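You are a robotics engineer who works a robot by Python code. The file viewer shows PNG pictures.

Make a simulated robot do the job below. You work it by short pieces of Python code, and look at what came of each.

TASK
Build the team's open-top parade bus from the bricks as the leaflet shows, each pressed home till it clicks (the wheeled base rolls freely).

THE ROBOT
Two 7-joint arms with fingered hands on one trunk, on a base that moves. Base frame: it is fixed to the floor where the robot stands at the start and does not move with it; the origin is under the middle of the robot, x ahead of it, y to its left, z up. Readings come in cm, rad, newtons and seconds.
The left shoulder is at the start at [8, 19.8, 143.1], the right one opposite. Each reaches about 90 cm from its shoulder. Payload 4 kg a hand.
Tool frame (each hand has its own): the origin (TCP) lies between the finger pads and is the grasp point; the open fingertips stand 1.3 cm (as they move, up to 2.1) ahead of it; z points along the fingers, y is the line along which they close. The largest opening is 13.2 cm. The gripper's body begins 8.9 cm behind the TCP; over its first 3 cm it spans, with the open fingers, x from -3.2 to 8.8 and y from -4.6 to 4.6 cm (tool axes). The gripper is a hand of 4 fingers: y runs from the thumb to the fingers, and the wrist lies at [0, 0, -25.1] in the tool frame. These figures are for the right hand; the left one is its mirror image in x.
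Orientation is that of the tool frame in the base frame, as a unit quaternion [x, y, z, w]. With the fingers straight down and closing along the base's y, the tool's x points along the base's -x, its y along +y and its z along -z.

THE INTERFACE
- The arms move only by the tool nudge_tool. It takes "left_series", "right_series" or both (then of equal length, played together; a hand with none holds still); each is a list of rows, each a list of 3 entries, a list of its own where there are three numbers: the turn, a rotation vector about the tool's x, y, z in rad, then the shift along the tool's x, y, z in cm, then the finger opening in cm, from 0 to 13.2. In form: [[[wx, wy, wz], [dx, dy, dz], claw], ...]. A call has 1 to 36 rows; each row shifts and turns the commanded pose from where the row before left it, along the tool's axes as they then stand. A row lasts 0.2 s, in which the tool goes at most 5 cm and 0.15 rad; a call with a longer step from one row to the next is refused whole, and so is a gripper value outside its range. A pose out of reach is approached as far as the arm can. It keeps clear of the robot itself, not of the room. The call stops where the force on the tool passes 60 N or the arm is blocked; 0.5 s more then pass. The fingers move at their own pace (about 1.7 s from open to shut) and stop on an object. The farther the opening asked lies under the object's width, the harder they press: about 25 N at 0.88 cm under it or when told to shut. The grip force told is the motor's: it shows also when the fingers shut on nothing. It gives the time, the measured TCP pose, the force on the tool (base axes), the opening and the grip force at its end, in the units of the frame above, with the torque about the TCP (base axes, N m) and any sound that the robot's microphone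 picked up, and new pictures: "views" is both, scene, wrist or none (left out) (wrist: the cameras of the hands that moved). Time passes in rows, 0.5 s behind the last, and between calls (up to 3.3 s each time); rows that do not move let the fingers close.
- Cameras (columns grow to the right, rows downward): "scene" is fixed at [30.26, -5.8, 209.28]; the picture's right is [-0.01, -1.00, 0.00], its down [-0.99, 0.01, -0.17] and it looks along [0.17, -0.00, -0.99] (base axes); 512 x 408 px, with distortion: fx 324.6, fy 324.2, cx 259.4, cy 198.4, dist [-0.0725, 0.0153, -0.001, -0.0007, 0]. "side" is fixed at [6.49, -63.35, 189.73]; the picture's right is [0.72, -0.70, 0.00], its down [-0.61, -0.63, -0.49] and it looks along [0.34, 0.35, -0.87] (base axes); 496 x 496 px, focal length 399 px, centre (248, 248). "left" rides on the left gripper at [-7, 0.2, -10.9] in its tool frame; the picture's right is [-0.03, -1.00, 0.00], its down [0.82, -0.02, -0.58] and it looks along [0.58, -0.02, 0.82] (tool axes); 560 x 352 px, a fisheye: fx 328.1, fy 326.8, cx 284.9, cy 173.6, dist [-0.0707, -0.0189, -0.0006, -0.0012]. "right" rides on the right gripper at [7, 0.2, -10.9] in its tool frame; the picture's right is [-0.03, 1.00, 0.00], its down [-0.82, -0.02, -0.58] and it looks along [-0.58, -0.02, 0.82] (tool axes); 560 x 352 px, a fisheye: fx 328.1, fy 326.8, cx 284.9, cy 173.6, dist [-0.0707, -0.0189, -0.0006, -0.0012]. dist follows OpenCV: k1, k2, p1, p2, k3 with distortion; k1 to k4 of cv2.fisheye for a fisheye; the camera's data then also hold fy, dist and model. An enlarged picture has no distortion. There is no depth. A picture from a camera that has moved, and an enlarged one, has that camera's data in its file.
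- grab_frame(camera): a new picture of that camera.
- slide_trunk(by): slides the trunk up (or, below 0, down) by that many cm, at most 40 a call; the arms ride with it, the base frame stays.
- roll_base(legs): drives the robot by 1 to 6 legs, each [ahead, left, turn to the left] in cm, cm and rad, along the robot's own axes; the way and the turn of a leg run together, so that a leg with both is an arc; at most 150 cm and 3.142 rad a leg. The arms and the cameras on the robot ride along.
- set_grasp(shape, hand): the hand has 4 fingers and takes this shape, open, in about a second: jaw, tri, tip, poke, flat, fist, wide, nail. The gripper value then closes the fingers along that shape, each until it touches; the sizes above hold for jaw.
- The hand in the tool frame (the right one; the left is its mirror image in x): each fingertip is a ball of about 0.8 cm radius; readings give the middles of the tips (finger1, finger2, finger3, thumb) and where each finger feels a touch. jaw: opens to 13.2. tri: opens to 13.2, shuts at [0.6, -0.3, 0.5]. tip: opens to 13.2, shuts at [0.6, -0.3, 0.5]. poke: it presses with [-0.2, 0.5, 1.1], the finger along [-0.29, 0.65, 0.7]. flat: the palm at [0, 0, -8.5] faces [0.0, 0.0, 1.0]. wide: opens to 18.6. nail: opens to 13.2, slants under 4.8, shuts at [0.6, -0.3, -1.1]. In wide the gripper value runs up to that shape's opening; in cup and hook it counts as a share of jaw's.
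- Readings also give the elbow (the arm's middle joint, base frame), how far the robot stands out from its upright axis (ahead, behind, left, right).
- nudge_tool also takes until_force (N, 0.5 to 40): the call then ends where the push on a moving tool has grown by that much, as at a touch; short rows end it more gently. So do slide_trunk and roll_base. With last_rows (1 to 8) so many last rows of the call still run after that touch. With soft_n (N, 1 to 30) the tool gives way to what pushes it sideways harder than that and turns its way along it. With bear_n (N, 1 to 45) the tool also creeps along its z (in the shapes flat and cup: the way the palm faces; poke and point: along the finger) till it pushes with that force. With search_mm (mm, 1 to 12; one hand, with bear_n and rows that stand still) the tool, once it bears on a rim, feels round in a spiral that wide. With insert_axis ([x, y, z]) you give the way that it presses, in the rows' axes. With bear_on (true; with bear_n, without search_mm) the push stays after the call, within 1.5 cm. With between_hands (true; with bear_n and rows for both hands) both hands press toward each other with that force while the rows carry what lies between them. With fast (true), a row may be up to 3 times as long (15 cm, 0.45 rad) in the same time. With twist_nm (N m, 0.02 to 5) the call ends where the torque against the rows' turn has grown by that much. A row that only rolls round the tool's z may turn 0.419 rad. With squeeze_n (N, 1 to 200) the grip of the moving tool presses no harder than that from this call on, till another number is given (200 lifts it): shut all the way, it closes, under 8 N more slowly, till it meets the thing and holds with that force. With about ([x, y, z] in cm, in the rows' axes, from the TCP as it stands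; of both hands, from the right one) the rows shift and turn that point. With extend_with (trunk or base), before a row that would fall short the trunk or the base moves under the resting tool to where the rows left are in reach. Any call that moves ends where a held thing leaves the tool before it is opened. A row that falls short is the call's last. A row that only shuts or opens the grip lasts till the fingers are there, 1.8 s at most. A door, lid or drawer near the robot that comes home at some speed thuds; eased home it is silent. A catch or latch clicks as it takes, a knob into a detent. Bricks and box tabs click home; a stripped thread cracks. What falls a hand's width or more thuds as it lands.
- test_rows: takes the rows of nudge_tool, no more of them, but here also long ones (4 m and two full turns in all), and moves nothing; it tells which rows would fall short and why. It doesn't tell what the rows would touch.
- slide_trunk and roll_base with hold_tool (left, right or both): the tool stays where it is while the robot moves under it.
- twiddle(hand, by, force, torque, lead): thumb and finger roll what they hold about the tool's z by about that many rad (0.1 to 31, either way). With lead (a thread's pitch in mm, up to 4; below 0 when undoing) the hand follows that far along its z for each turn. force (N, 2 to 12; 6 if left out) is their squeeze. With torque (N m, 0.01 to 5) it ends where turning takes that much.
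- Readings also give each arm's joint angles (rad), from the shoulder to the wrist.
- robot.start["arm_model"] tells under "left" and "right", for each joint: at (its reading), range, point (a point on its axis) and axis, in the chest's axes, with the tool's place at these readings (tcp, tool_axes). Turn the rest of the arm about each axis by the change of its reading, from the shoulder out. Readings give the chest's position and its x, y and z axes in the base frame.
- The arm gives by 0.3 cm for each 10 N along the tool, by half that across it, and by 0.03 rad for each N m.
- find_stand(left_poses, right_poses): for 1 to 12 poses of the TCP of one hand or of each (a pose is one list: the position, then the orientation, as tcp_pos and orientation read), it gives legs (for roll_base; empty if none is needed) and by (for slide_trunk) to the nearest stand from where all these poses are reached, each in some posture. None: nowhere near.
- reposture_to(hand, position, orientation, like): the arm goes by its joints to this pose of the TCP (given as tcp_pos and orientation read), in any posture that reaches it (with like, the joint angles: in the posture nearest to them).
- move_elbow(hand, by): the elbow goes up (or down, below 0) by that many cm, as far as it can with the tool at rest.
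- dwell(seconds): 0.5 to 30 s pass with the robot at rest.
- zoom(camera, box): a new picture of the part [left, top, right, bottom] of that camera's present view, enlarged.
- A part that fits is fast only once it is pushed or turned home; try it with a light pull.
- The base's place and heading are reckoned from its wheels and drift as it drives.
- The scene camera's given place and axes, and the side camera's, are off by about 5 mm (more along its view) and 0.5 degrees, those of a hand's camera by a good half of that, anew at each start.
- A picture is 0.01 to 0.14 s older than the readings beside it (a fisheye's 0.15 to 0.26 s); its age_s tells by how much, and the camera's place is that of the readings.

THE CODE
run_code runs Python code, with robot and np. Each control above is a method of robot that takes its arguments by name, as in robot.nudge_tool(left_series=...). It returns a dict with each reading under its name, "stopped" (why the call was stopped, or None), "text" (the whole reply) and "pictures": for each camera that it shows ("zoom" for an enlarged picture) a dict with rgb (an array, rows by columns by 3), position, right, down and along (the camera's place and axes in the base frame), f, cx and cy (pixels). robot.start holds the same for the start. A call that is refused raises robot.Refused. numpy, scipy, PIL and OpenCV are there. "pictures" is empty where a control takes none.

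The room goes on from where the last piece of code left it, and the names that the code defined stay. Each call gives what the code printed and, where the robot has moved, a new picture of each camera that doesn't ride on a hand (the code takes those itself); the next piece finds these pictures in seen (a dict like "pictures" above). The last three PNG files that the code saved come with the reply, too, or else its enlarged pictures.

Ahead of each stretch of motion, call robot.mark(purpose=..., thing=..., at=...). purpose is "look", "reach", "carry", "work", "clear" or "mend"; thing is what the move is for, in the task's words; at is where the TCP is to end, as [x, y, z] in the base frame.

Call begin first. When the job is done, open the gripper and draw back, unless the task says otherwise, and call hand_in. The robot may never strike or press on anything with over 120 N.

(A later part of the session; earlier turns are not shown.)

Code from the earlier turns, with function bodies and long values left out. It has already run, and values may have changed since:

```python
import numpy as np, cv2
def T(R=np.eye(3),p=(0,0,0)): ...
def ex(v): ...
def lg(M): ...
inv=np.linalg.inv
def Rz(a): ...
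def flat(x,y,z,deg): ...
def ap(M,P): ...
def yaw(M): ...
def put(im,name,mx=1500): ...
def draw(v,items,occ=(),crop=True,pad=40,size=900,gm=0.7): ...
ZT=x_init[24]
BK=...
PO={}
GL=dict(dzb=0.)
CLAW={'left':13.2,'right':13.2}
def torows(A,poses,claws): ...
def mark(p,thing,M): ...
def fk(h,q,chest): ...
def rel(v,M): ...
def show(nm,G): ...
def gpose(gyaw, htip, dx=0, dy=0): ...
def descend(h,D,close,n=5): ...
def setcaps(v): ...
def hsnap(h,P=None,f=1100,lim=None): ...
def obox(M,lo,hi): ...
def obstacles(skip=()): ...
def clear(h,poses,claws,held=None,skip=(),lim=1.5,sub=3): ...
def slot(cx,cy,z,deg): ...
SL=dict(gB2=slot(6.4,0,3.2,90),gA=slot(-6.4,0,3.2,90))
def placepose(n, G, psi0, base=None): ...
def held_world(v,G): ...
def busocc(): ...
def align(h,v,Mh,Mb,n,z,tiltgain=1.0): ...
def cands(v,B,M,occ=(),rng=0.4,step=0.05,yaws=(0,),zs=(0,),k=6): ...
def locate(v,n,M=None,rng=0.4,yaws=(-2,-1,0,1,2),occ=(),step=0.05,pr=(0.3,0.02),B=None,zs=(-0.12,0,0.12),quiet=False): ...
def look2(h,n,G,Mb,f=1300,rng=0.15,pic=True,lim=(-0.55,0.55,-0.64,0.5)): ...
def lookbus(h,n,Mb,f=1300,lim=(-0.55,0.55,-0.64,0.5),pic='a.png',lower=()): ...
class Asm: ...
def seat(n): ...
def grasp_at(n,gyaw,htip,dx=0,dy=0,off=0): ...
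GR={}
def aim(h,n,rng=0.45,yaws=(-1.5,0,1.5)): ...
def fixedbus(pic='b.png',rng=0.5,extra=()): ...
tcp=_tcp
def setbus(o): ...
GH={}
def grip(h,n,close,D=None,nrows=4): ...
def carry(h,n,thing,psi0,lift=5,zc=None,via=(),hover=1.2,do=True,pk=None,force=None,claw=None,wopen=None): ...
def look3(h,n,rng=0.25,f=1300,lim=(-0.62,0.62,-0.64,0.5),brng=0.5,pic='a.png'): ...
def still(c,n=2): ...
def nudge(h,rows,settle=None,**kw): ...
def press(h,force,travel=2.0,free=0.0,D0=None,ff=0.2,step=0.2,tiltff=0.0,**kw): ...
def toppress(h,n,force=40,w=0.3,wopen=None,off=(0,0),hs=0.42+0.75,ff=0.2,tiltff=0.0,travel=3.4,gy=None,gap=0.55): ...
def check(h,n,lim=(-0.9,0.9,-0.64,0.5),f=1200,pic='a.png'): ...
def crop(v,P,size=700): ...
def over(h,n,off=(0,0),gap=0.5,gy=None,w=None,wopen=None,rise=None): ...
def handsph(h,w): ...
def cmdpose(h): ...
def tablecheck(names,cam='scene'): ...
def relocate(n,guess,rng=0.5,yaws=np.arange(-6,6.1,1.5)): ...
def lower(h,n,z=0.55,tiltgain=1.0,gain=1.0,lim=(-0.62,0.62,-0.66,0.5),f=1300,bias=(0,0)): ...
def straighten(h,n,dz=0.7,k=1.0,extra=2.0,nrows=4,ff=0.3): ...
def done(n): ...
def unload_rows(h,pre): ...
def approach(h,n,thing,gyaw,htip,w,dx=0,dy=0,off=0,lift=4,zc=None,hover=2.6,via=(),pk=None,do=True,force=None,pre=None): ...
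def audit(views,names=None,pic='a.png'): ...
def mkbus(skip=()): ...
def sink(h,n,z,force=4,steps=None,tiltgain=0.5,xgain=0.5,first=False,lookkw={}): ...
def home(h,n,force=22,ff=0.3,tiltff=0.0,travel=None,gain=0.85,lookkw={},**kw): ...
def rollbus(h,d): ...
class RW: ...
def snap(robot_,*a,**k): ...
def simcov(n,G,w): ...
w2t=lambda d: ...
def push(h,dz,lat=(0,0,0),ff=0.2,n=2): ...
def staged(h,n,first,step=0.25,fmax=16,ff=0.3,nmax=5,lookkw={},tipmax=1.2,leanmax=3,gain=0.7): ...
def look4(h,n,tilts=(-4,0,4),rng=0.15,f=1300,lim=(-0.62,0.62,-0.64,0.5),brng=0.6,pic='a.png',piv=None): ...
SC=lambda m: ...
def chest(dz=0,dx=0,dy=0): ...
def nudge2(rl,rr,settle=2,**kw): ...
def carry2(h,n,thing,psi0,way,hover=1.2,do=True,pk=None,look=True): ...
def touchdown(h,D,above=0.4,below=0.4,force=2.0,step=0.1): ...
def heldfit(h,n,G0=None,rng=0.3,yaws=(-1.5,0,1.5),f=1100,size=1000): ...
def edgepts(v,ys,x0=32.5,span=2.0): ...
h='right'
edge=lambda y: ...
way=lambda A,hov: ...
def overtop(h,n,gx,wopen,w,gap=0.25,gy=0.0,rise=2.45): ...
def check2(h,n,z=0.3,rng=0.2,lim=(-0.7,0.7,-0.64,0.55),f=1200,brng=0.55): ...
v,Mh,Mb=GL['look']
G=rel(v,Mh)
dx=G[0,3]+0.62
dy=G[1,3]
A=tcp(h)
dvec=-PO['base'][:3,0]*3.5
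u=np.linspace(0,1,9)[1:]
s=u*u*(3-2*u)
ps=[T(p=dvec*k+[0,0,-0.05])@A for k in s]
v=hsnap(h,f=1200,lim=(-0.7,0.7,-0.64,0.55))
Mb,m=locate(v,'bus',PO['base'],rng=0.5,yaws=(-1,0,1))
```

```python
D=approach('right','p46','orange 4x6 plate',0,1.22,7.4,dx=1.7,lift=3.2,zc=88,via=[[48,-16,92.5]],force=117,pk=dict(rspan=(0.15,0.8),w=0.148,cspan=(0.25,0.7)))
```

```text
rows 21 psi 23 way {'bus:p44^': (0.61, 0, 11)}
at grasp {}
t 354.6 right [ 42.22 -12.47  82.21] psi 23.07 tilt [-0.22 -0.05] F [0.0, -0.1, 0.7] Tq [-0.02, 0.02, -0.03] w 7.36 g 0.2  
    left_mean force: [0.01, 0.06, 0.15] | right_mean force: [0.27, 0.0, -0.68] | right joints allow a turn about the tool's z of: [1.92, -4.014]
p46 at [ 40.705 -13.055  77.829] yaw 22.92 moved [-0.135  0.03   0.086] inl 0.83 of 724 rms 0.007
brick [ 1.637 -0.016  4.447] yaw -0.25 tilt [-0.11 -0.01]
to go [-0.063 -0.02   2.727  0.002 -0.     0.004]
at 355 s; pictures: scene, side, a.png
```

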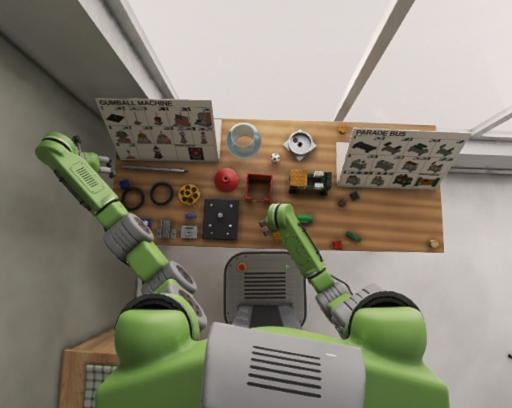

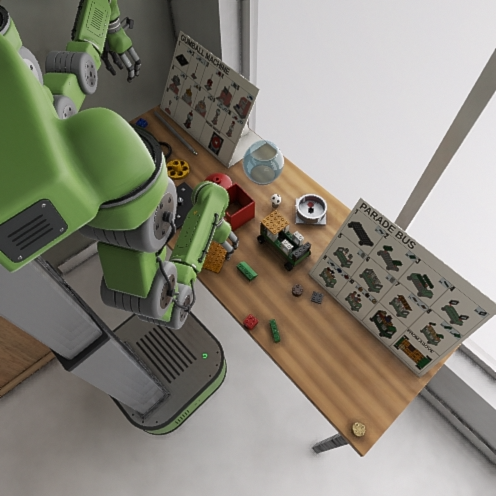

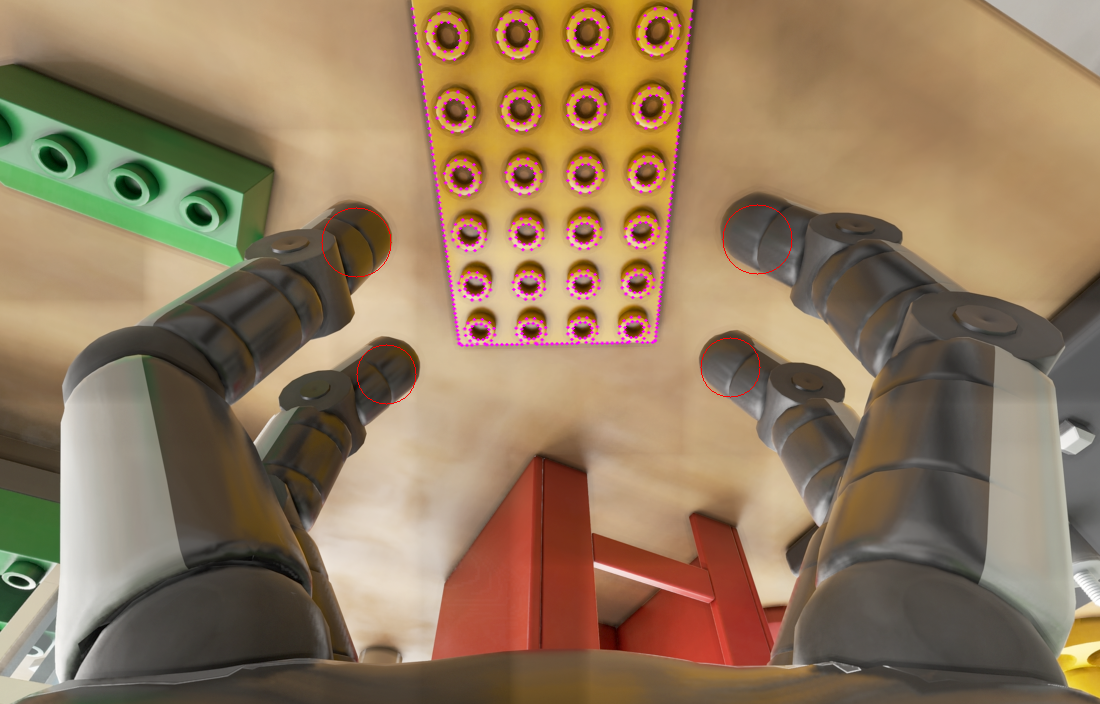

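```python
d=lg(GL['D']); u=np.arange(1,6)/5; s=u*u*(3-2*u)
ps=[ex(np.r_[d[:2]*min(1,2*k),d[2]*k,d[3:]*min(1,2*k)]) for k in s]
r=nudge(h,torows(np.eye(4),ps,[7.4]*5)+[[[0,0,0],[0,0,0],c] for c in (6.8,6.2,5.65)],settle=2); print(r['right_fingertips'])
GH['p46']=inv(GR['p46']); _=heldfit(h,'p46',rng=0.3)
```

```text
t 357.6 right [ 42.36 -12.29  79.8 ] psi 22.73 tilt [-0.18 -0.27] F [-1.2, -0.7, 8.7] Tq [0.01, -0.03, -0.03] w 5.07 g 1.4  
    left_mean force: [-0.12, 0.18, 0.07] | right_mean force: [-0.52, -0.27, 4.48] | right_touch: [[1.72, 3.02, 1.24], [-1.99, 3.11, 1.24], [-1.78, -3.25, 1.22], [2.12, -2.94, 0.97]] | right joints allow a turn about the tool's z of: [1.745, -4.189]
[[1.81, 3.07, 0.55], [-1.81, 3.25, 0.45], [-1.8, -3.23, 0.53], [1.88, -3.28, 0.5]]
p46 at [ 40.675 -13.202  77.828] yaw 23.35 moved [-0.133 -0.134 -0.294] inl 0.82 of 603 rms 0.007
held [ 1.875 -0.073  2.013] yaw 0.59 tilt [-0.02  0.24]
at 358 s; pictures: scene, side, a.png
```

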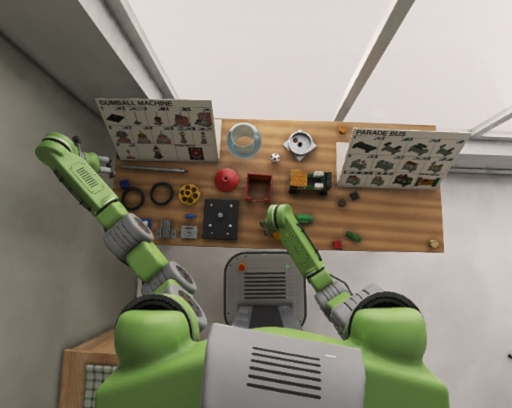

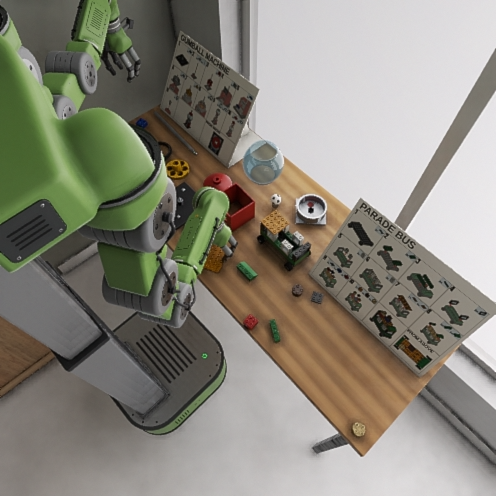

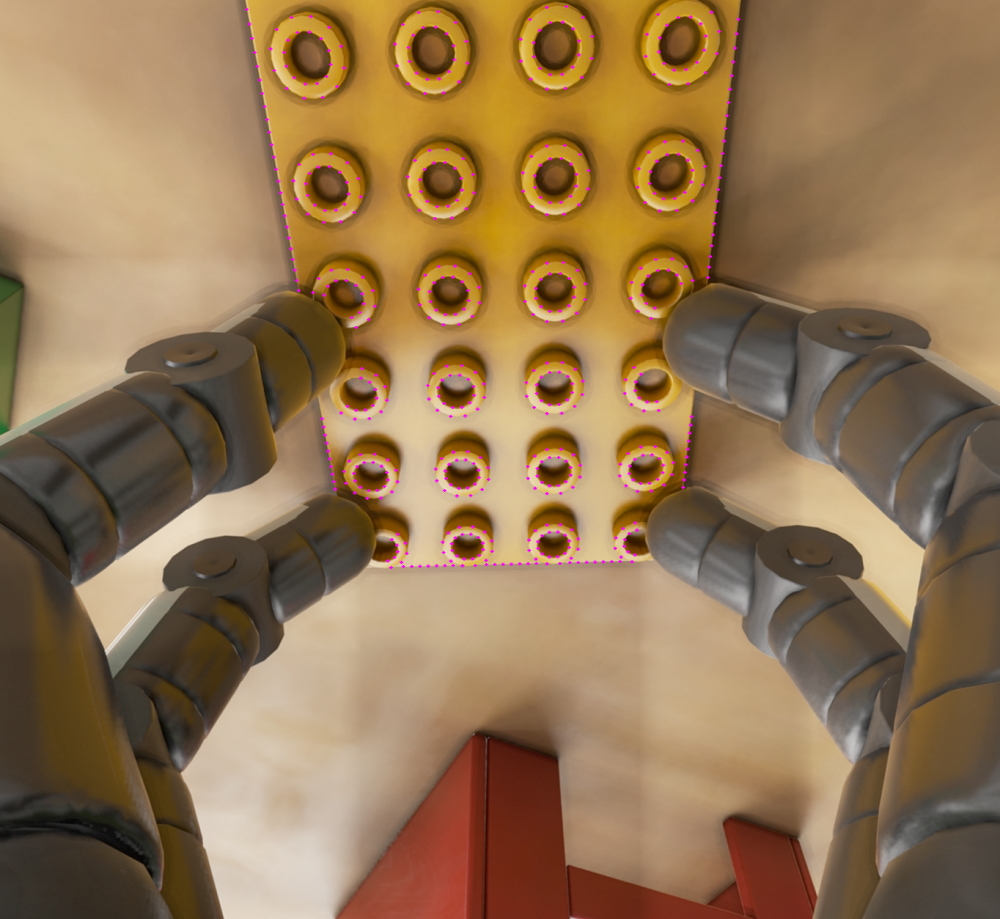

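```python
A=tcp(h); Mp=A@GH['p46']; Mp=flat(Mp[0,3],Mp[1,3],ZT,yaw(Mp)); Mt=flat(edge(-13)+0.72,-13,ZT,-2.3)
mark('carry','orange 4x6 plate',Mt@inv(Mp)@A)
u=np.linspace(0,1,14)[1:]; s=u*u*(3-2*u); y0=yaw(Mp)
ps=[T(p=[0,0,0.15*min(1,4*uu)])@flat(*(Mp[:2,3]+(Mt[:2,3]-Mp[:2,3])*k),ZT,y0+(-2.3-y0)*min(1,k*1.15))@inv(Mp)@A for k,uu in zip(s,u)]
r=nudge(h,torows(A,ps,[5.65]*len(ps))); print(r['right_fingertips'])
v,M=heldfit(h,'p46',rng=0.4); print(edgepts(v,np.arange(-20,-5,1.0)).round(2))
```

```text
t 360.7 right [ 35.09 -13.13  79.94] psi -2.75 tilt [-0.13 -0.46] F [2.9, -0.1, 5.2] Tq [-0.03, -0.09, 0.03] w 5.11 g 0.5  
    left_mean force: [-0.18, 0.0, 0.38] | right_mean force: [1.83, -0.06, 5.03] | right_touch: [[2.05, 2.79, 0.88], [-1.83, 3.11, 1.37], [-1.85, -3.11, 1.33], [2.12, -2.99, 0.84]] | right joints allow a turn about the tool's z of: [1.222, -4.712]
[[1.82, 3.24, 0.53], [-1.81, 3.25, 0.45], [-1.81, -3.16, 0.47], [1.94, -3.47, 0.48]]
p46 at [ 33.509 -13.001  77.787] yaw -2.22 moved [ 0.199  0.045 -0.115] inl 0.79 of 625 rms 0.008
held [ 1.679 -0.019  2.129] yaw 0.57 tilt [-0.14  0.28]
[[-20.    32.12   4.42]
 [-19.    32.15   4.59]
 [-18.    31.45   4.81]
 [-17.    33.25   4.75]
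 [-16.    32.67  13.92]
 [-15.    31.02   7.27]
 [-14.    30.85  16.39]
 [-13.    31.88   1.65]
 [-12.    31.7   19.48]
 [-11.    33.22   3.04]
 [-10.    31.05  16.07]
 [ -9.    33.48   3.14]
 [ -8.    31.82   3.52]
 [ -7.    31.85   3.49]
 [ -6.    32.65   4.16]]
at 361 s; pictures: scene, side, a.png
```

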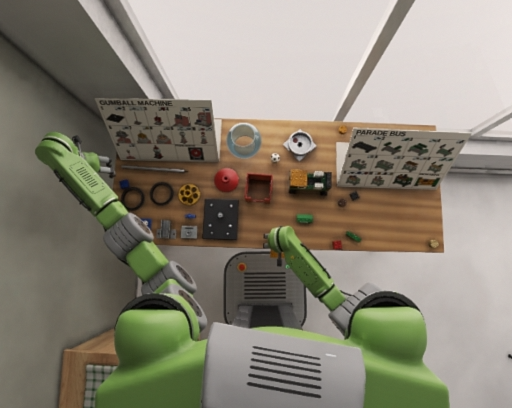

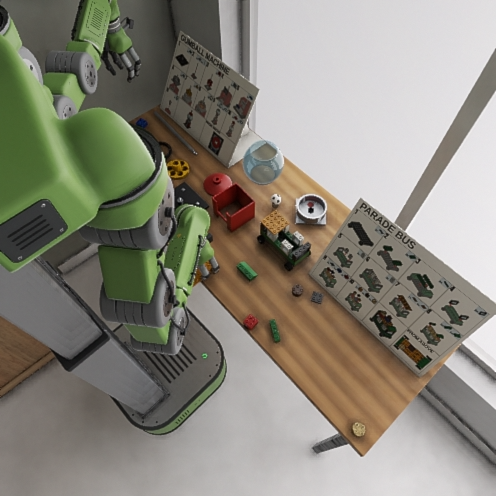

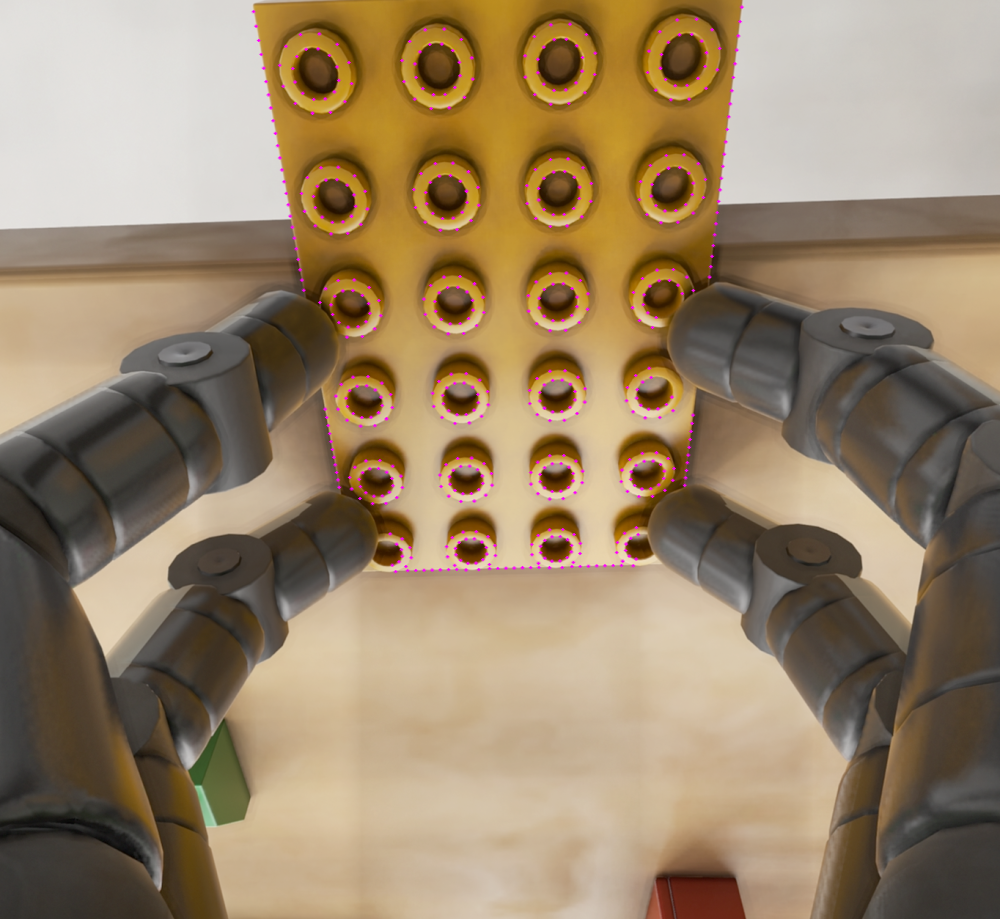

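```python
rows=[[[0,0,0],[0.2,0,0],5.65],[[0,0,0],[0.25,0,0],5.65],[[0,0,0],[0.1,0,0],5.65],[[0,0,0],[0,0,0],5.65],[[0,0,0],[-0.05,0,-0.3],7.4],[[0,0,0],[0,0,0],7.4]]
r=nudge(h,rows,settle=2); print(r['right_fingertips'])
v,M=heldfit(h,'p46',rng=0.4); e=edgepts(v,np.r_[np.arange(-22,-17,1.0),np.arange(-8,-3,1.0)]); print(e.round(2))
```

```text
t 362.7 right [ 34.57 -13.13  79.96] psi -2.98 tilt [-0.11  0.12] F [0.8, -0.4, 0.7] Tq [-0.04, 0.02, -0.03] w 7.27 g 0.0  
    left_mean force: [0.03, -0.03, -0.22] | right_mean force: [-0.07, 0.41, 0.51] | right joints allow a turn about the tool's z of: [1.222, -4.712]
[[1.79, 4.4, 0.5], [-1.86, 4.53, 0.5], [-1.78, -4.32, 0.55], [1.92, -4.46, 0.56]]
p46 at [ 32.825 -13.186  77.929] yaw -2.34 moved [ 0.046  0.062 -0.007] inl 0.80 of 730 rms 0.007
held [1.636 0.045 2.136] yaw 0.52 tilt [-0.16 -0.19]
[[-21.    32.1    4.57]
 [-20.    31.3    4.64]
 [-19.    31.35   4.99]
 [-18.    31.38   5.06]
 [ -8.    33.25   3.42]
 [ -7.    31.8    3.39]
 [ -6.    31.8    3.81]]
at 363 s; pictures: scene, side, a.png
```

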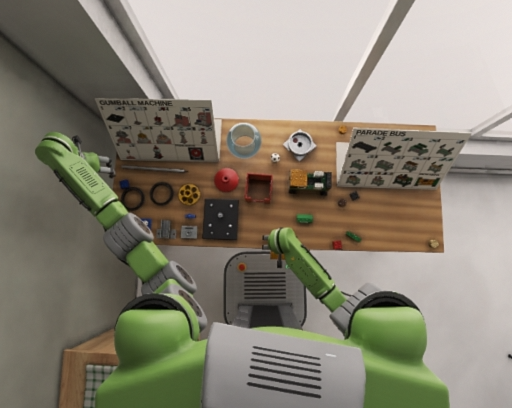

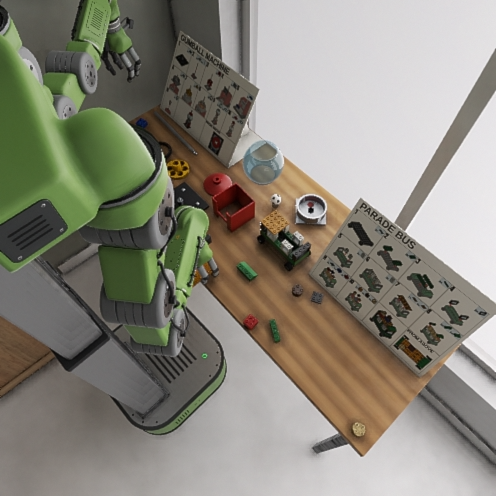

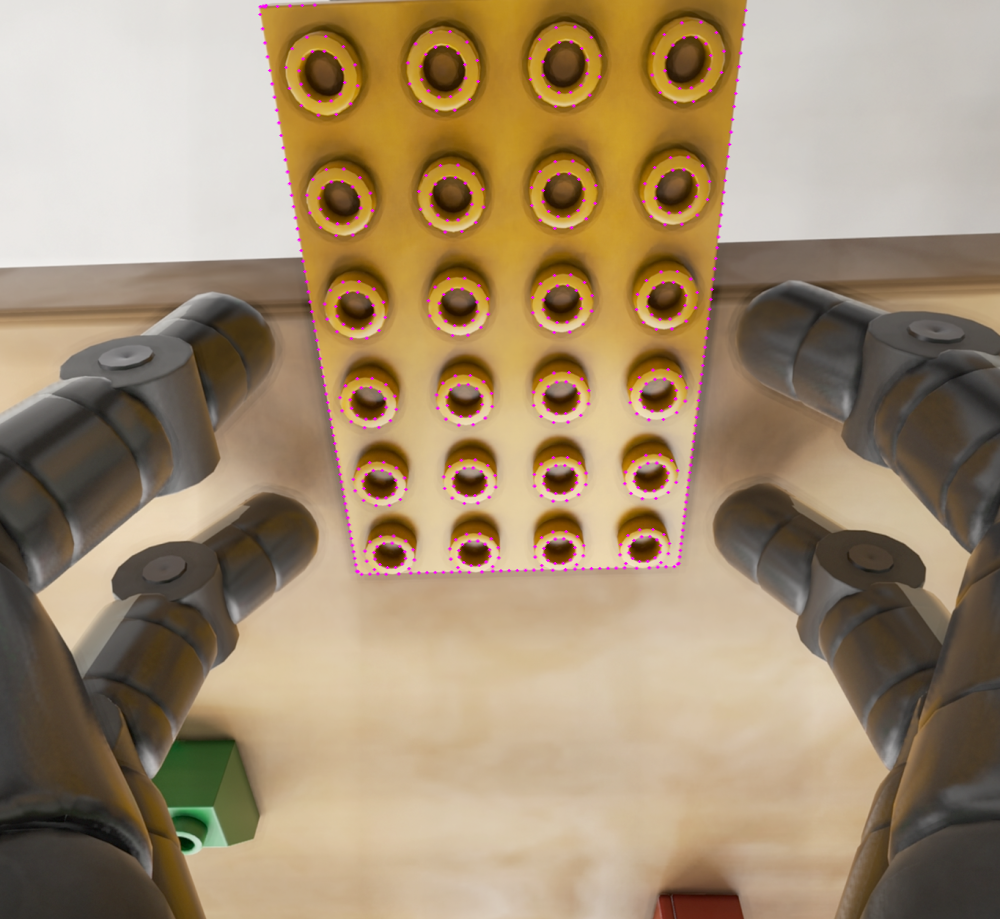

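```python
G=GH['p46']; GR['p46']=gpose(0,0.62,-2.86,0); D=G@GR['p46']; d=lg(D); print(d)
mark('reach','orange 4x6 plate',tcp(h)@D)
ps=[ex(np.r_[d[:2]*b,d[2]*a,d[3:]*b]) for a,b in((0,0.1),(0,0.35),(0,0.65),(0,0.9),(0.05,1),(0.3,1),(0.6,1),(0.85,1),(1,1),(1,1))]
r=nudge(h,torows(np.eye(4),ps,[7.4]*len(ps)),until_force=4); print(r['right_fingertips'])
GH['p46']=inv(GR['p46']); v,M=heldfit(h,'p46',rng=0.35)
```

```text
[ 4.5    0.023  1.025  0.003 -0.003 -0.009]
t 365.9 right [ 30.05 -12.88  79.06] psi -2.41 tilt [-0.11  0.12] F [-0.2, -0.2, 0.5] Tq [0.03, 0.01, 0.03] w 7.31 g 0.0  
    right joints allow a turn about the tool's z of: [1.047, -4.887]
[[1.8, 4.52, 0.54], [-1.86, 4.53, 0.5], [-1.78, -4.49, 0.47], [1.92, -4.46, 0.56]]
p46 at [ 32.877 -13.019  77.809] yaw -2.41 moved [ 0.048 -0.023 -0.085] inl 0.79 of 799 rms 0.007
held [-2.909 -0.021  1.205] yaw -0.01 tilt [-0.1  -0.12]
at 366 s; pictures: scene, side, a.png
```

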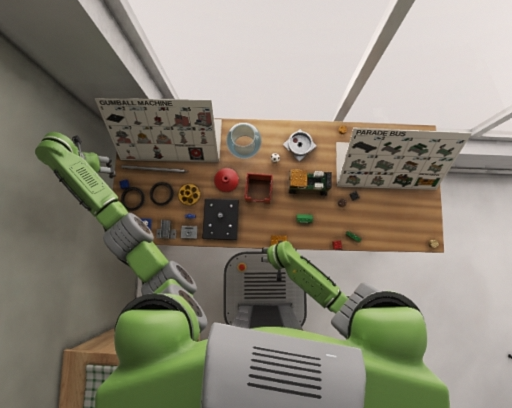

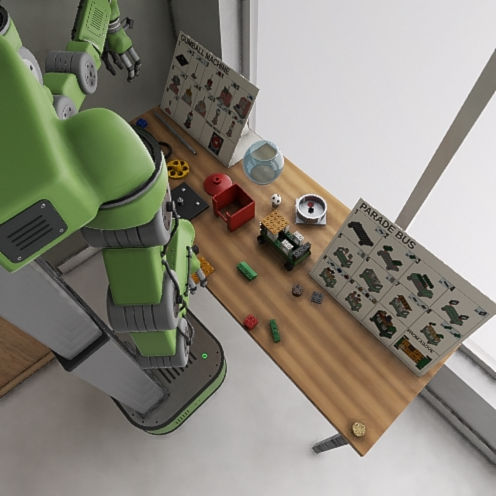

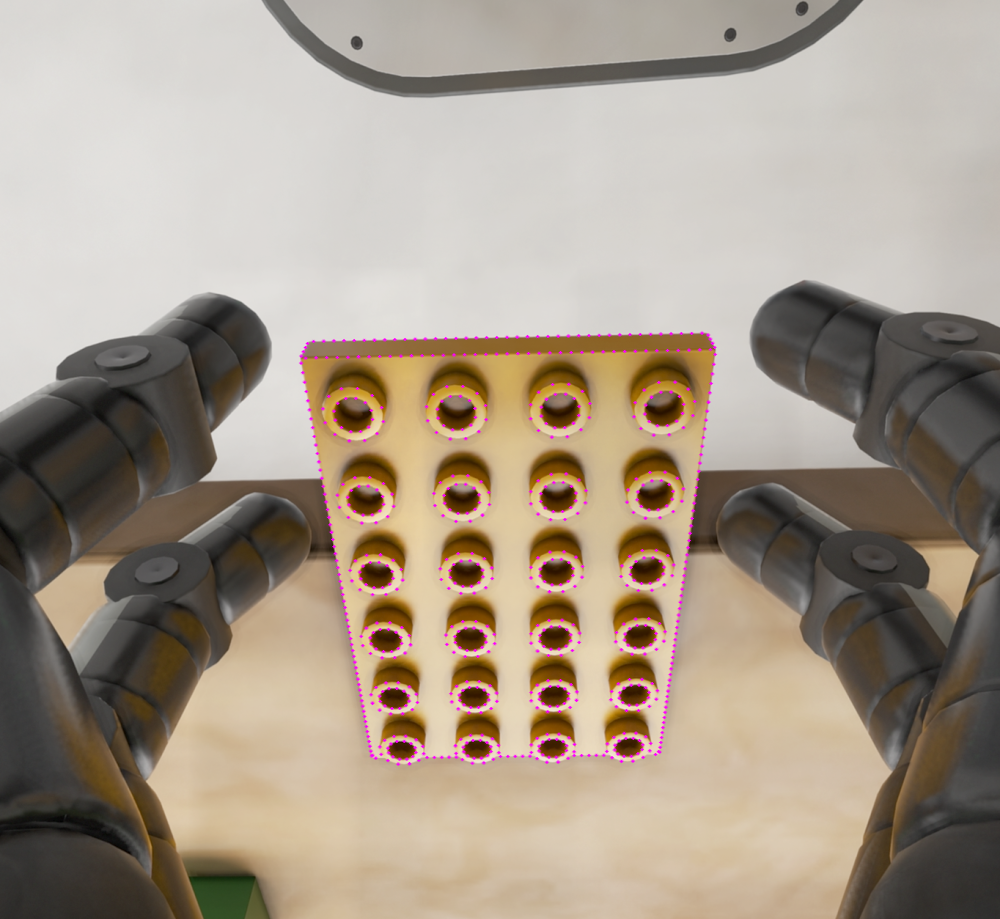

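```python
r=nudge(h,[[[0,0,0],[-0.05,0,0.12],6.9]]+[[[0,0,0],[0,0,0],c] for c in (6.4,5.9,5.4)],settle=2); print(r['right_fingertips'])
v,M=heldfit(h,'p46',rng=0.3)
```

```text
t 368.3 right [ 30.   -12.93  78.82] psi -2.41 tilt [0.   0.11] F [-2.5, -1.7, 1.1] Tq [-0.05, -0.01, 0.0] w 5.8 g 7.0  
    left_mean force: [0.07, -0.01, 0.18] | right_mean force: [-3.02, 0.07, 1.75] | right_touch: [-, [-2.18, 3.17, 0.68], [-2.06, -3.67, 0.68], -] | right joints allow a turn about the tool's z of: [1.047, -4.887]
[[1.77, 3.47, 0.55], [-1.84, 3.61, 0.48], [-1.79, -4.0, 0.46], [1.76, -3.76, 0.5]]
p46 at [ 33.202 -13.339  77.688] yaw -0.48 moved [ 0.316 -0.185  0.103] inl 0.25 of 750 rms 0.014
held [-3.232 -0.192  1.101] yaw 1.91 tilt [-0.68 -0.38]
at 368 s; pictures: scene, side, a.png
```

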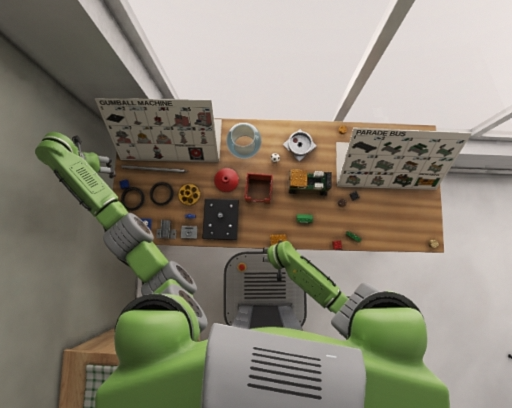

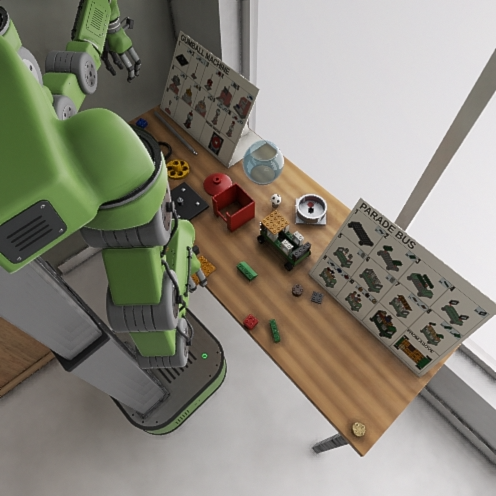

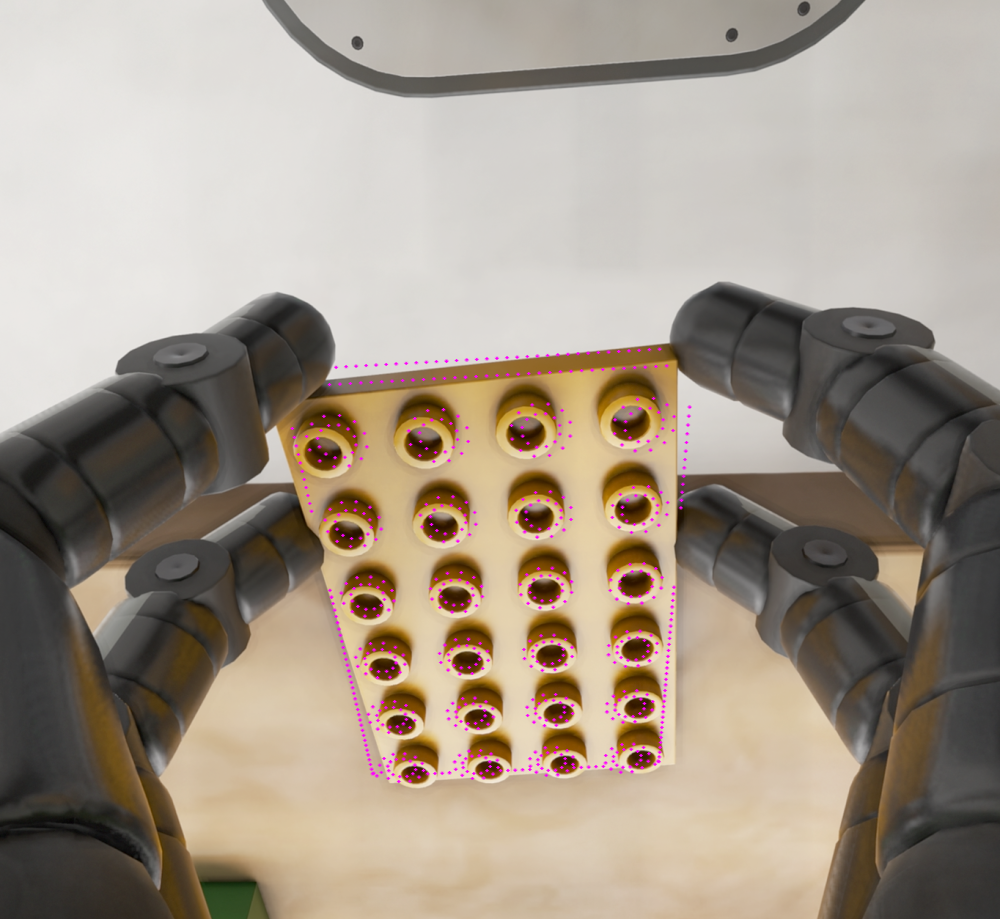

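```python
G0=T(p=[-3.35,-0.15,1.1])@T(Rz(np.radians(-5)))@inv(gpose(0,-0.5))
v,M=heldfit(h,'p46',G0,rng=0.35,yaws=(-1.5,0,1.5)) 
G=GH['p46']; print(ap(G,np.array([[-4.78,3.18,0.32],[-4.78,-3.18,0.32]])).round(2))
```

```text
p46 at [ 33.227 -13.301  77.792] yaw 3.12 moved [-0.095  0.001  0.103] inl 0.78 of 756 rms 0.007
held [-3.255 -0.153  0.997] yaw 5.50 tilt [ 0.39 -0.37]
[[ 1.81  2.55  0.69]
 [ 1.2  -3.78  0.73]]
at 368 s; pictures: a.png
```

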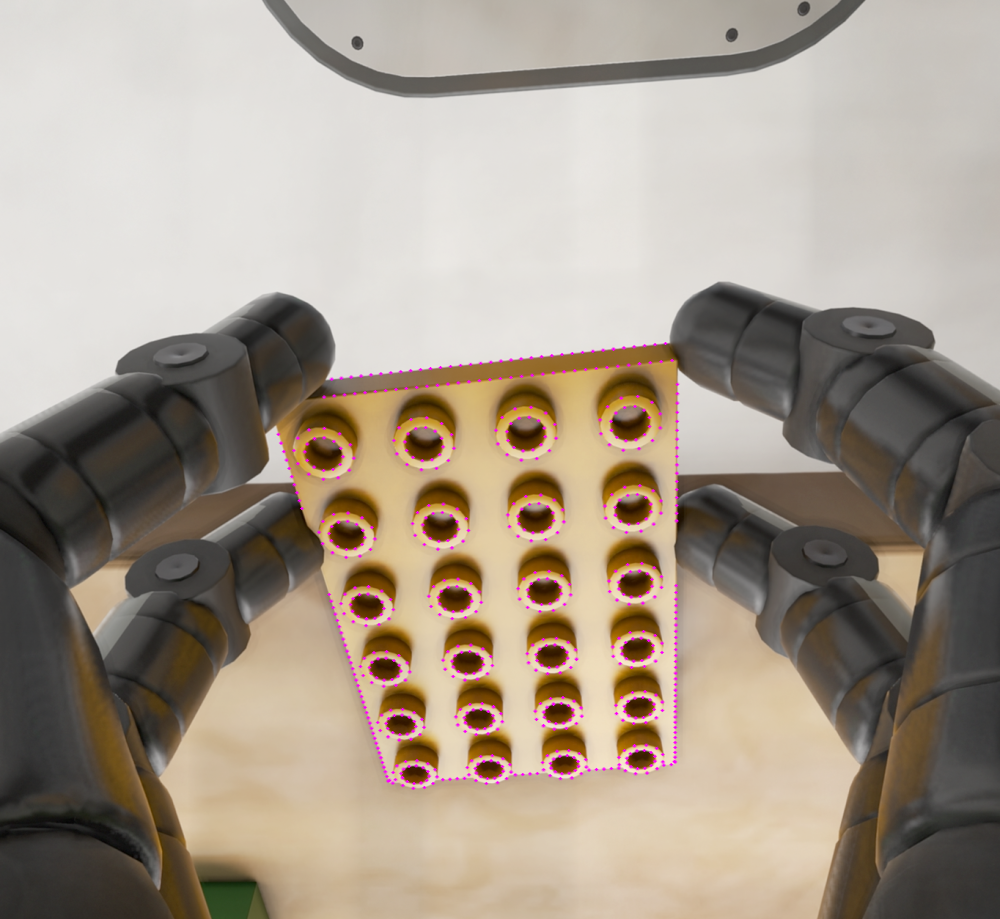

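```python
GR['p46']=gpose(0,0.53,-3.78,0); D=GH['p46']@GR['p46']; d=lg(D); print(d)
d[3:5]=0; d[0]-=0.05
mark('mend','orange 4x6 plate',tcp(h)@D)
ps=[ex(d*k) for k in (0.35,0.8,1)]
r=nudge(h,[[[0,0,0],[0.08,0,0],7.4]]+still(7.4,1)+torows(np.eye(4),ps,[7.4]*3),settle=2); print(r['right_fingertips'])
v,M=heldfit(h,'p46',inv(GR['p46']),rng=0.45,yaws=(-3,-1.5,0,1.5,3))
```

```text
[ 0.513 -0.523 -0.009 -0.007 -0.006 -0.096]
t 370.5 right [ 29.57 -13.43  78.78] psi 3.32 tilt [ 0.12 -0.23] F [-0.4, 0.8, -0.8] Tq [0.0, 0.04, -0.09] w 7.5 g 0.1  
    left_mean force: [0.17, -0.19, -0.18] | right_mean force: [-1.11, 0.11, 0.65] | right_touch: [-, -, [-2.46, -4.51, 0.77], -] | right joints allow a turn about the tool's z of: [1.047, -4.887]
[[1.76, 4.47, 0.51], [-1.8, 4.51, 0.64], [-1.79, -4.53, 0.53], [1.88, -4.46, 0.48]]
p46 at [ 33.192 -13.     77.832] yaw 2.58 moved [-0.078  0.202  0.03 ] inl 0.77 of 798 rms 0.007
held [-3.713  0.206  1.   ] yaw -0.70 tilt [0.03 0.22]
at 371 s; pictures: scene, side, a.png
```

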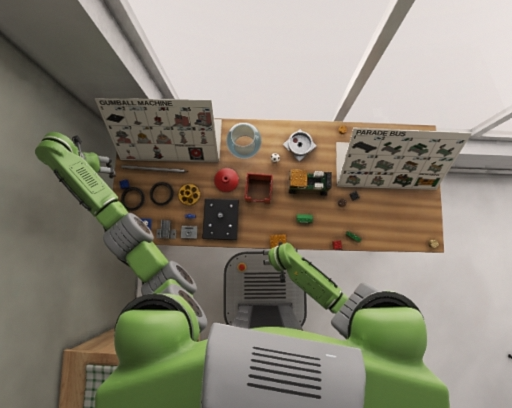

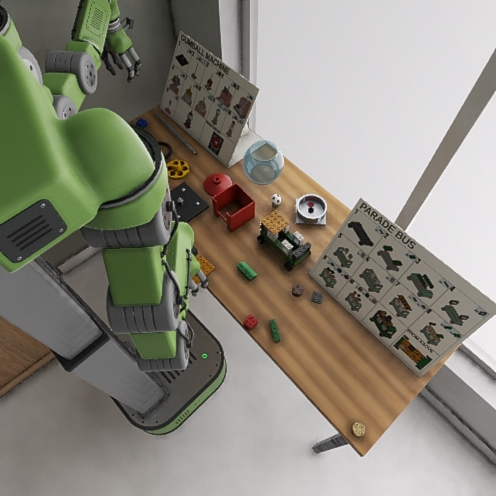

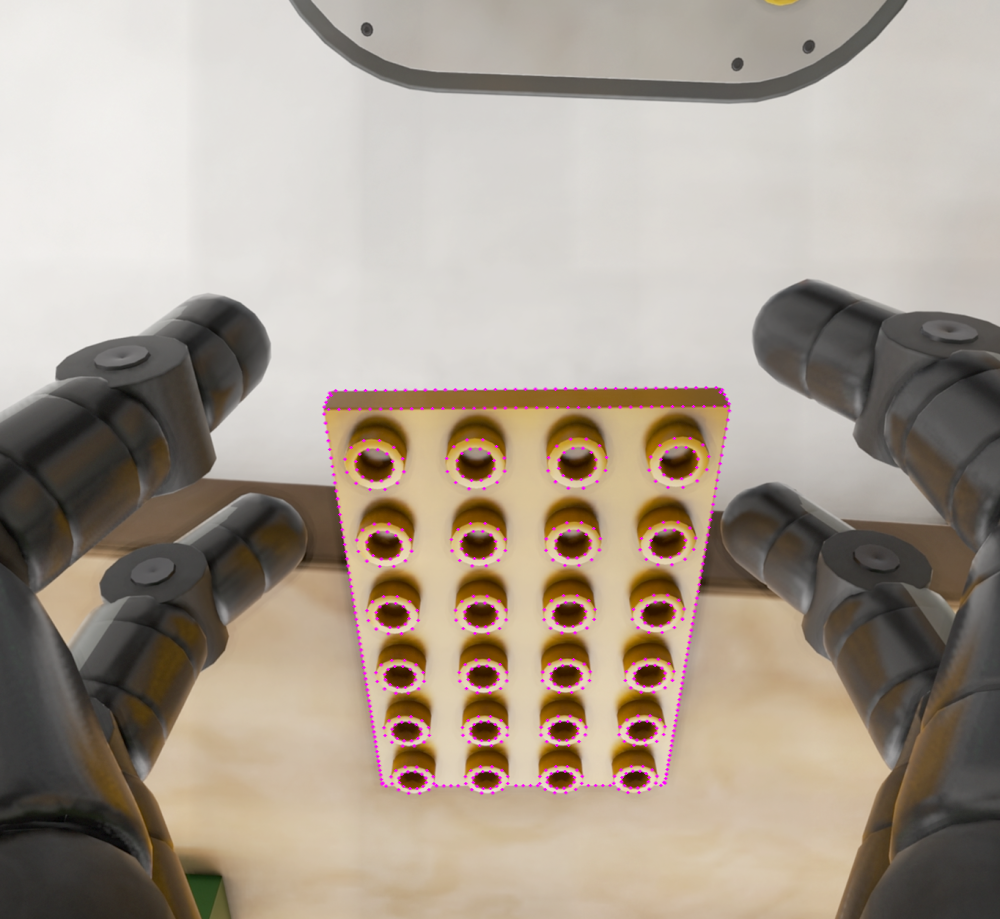

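```python
r=nudge(h,[[[0,0,0],[0.1,0.17,0],6.9]]+[[[0,0,0],[0,0,0],c] for c in (6.4,5.9,5.4,4.9,4.3)],settle=1); print(r['right_fingertips'])
v,M=heldfit(h,'p46',T(p=[-0.1,-0.17,0])@GH['p46'],rng=0.25)
G=GH['p46']; assert 0.8<G[2,3]<1.15 and abs(G[1,3])<0.3
mark('carry','orange 4x6 plate',PO['base']@SL['p46'])
r=nudge(h,[[[0,0,0],[0,0,-d],4.3] for d in (0.15,0.3,0.45,0.4)],settle=2); print(r['right_fingertips'])
v,M=heldfit(h,'p46',rng=0.3)
```

```text
t 373.4 right [ 29.47 -13.25  78.81] psi 3.32 tilt [ 0.12 -0.23] F [-0.7, -0.1, 1.6] Tq [-0.04, 0.0, -0.02] w 4.65 g 0.1  
    left_mean force: [-0.14, -0.16, -0.05] | right_mean force: [-0.12, 0.01, 0.11] | right_touch: [-, [-1.74, 3.16, 0.68], [-1.85, -3.18, 0.64], -] | right joints allow a turn about the tool's z of: [1.047, -4.887]
[[1.82, 2.92, 0.49], [-1.83, 3.74, 0.68], [-1.72, -3.76, 0.58], [1.81, -2.91, 0.57]]
p46 at [ 33.055 -13.081  77.913] yaw 2.16 moved [-0.173 -0.014  0.094] inl 0.36 of 743 rms 0.013
held [-3.64   0.031  0.904] yaw -1.18 tilt [ 0.73 -0.33]
t 375.1 right [ 29.44 -13.21  80.21] psi 3.32 tilt [ 0.12 -0.23] F [-0.4, 0.7, 0.5] Tq [0.0, 0.02, 0.0] w 4.64 g 0.2  
    left_mean force: [-0.05, -0.12, 0.02] | right_mean force: [-0.16, -0.11, 0.22] | right_touch: [-, [-1.81, 3.23, 0.53], [-1.73, -3.2, 0.61], -] | right joints allow a turn about the tool's z of: [1.047, -4.887]
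[[1.82, 2.92, 0.49], [-1.72, 3.66, 0.54], [-1.72, -3.76, 0.58], [1.81, -2.91, 0.57]]
p46 at [ 33.259 -13.044  79.145] yaw 3.10 moved [ 0.172 -0.027 -0.161] inl 0.77 of 744 rms 0.007
held [-3.809 -0.005  1.066] yaw -0.20 tilt [-0.02 -0.01]
at 375 s; pictures: scene, side, a.png
```

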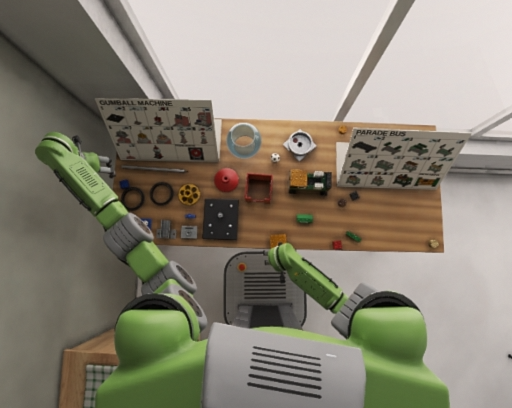

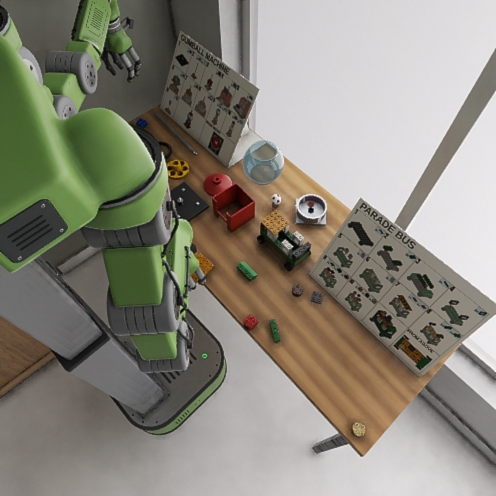

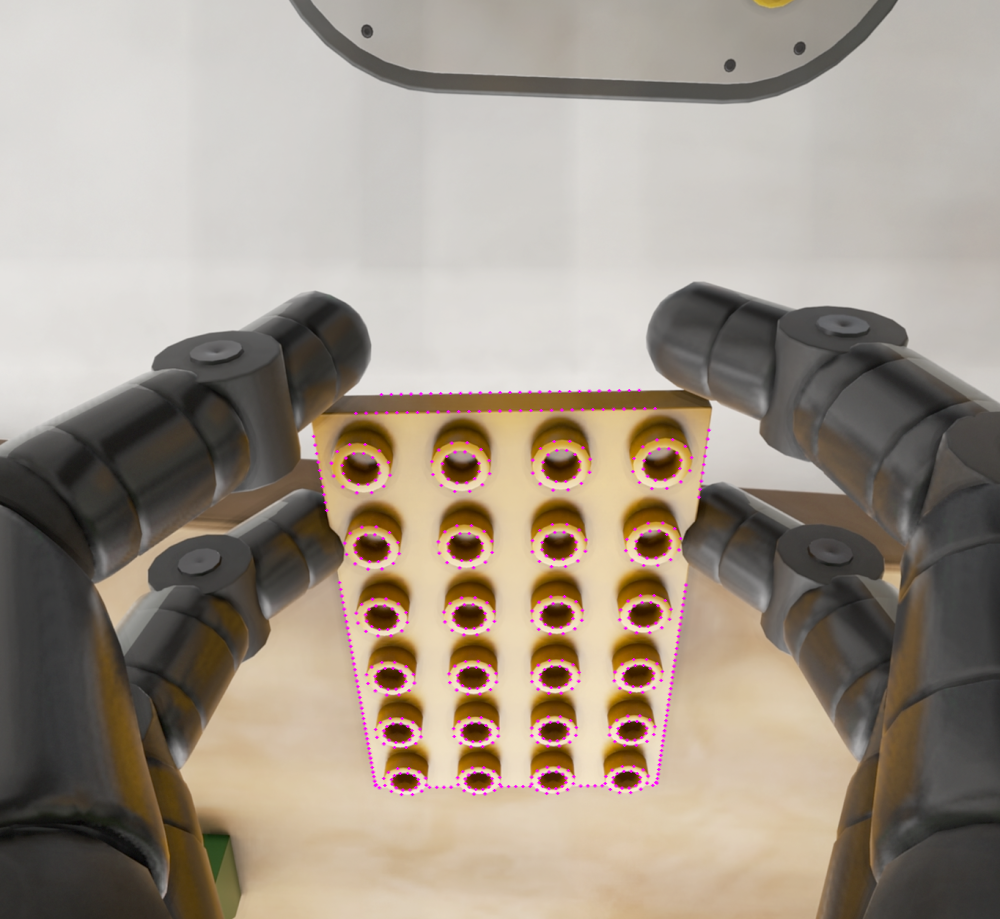

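```python
o=fixedbus(); setbus(o); GL['w']=5.6
way=lambda A,hov:[T(p=[1.0,0,3.0])@A,[44,-27,91.5],[hov[0,3],hov[1,3]-0.3,92],T(p=[0,-0.15,0])@hov]
carry2('right','p46','orange 4x6 plate',87,way,hover=1.5,do=False,pk=dict(v=3.0,rc=3,rspan=(0.15,0.8)))
```

```text
bus at [ 58.999 -25.715  77.951] yaw -93.79 moved [-0.077 -0.19   0.207] inl 0.69 of 2736 rms 0.021
bus at [ 59.016 -25.752  77.819] yaw -93.79 moved [-0.06  -0.227  0.075] inl 0.68 of 2714 rms 0.018
bus [ 59.048 -25.738 -93.837   0.022]
rows 20 psi 86 way {'bus:p44^': (0.67, 19, 118), 'bus:p44': (0.88, 19, 118), 'leaflet': (2.34, 19, 25)}
at seat {'bus:w3': (0.18, 1, 0), 'bus:w4': (0.19, 1, 11), 'bus:kB': (0.42, 1, 33), 'bus:w3^': (0.54, 1, 0), 'bus:w4^': (0.56, 1, 11), 'bus:kB^': (0.8, 1, 33), 'leaflet': (2.2, 1, 27)}
[[ 29.6 -13.2  80.7   3.3]
 [ 30.1 -13.2  82.1   3.3]
 [ 31.4 -14.3  83.6   3.3]
 [ 33.3 -16.1  84.9   3.9]
 [ 35.2 -18.   86.1   9.7]
 [ 36.5 -19.4  86.9  17.3]
 [ 37.8 -20.7  87.7  24.9]
 [ 39.1 -22.   88.5  32.5]
 [ 40.4 -23.3  89.3  40.1]
 [ 41.7 -24.6  90.   47.7]
 [ 43.2 -25.8  90.6  55.3]
 [ 44.8 -26.9  91.1  62.9]
 [ 46.5 -27.8  91.4  70.5]
 [ 48.3 -28.7  91.6  78.1]
 [ 50.8 -29.8  91.7  84.9]
 [ 53.5 -30.9  91.8  86.4]
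 [ 56.2 -32.   91.8  86.4]
 [ 58.4 -32.9  91.1  86.4]
 [ 58.6 -32.9  89.7  86.4]
 [ 58.6 -32.9  89.3  86.4]]
at 375 s; pictures: scene, side, b.png
```

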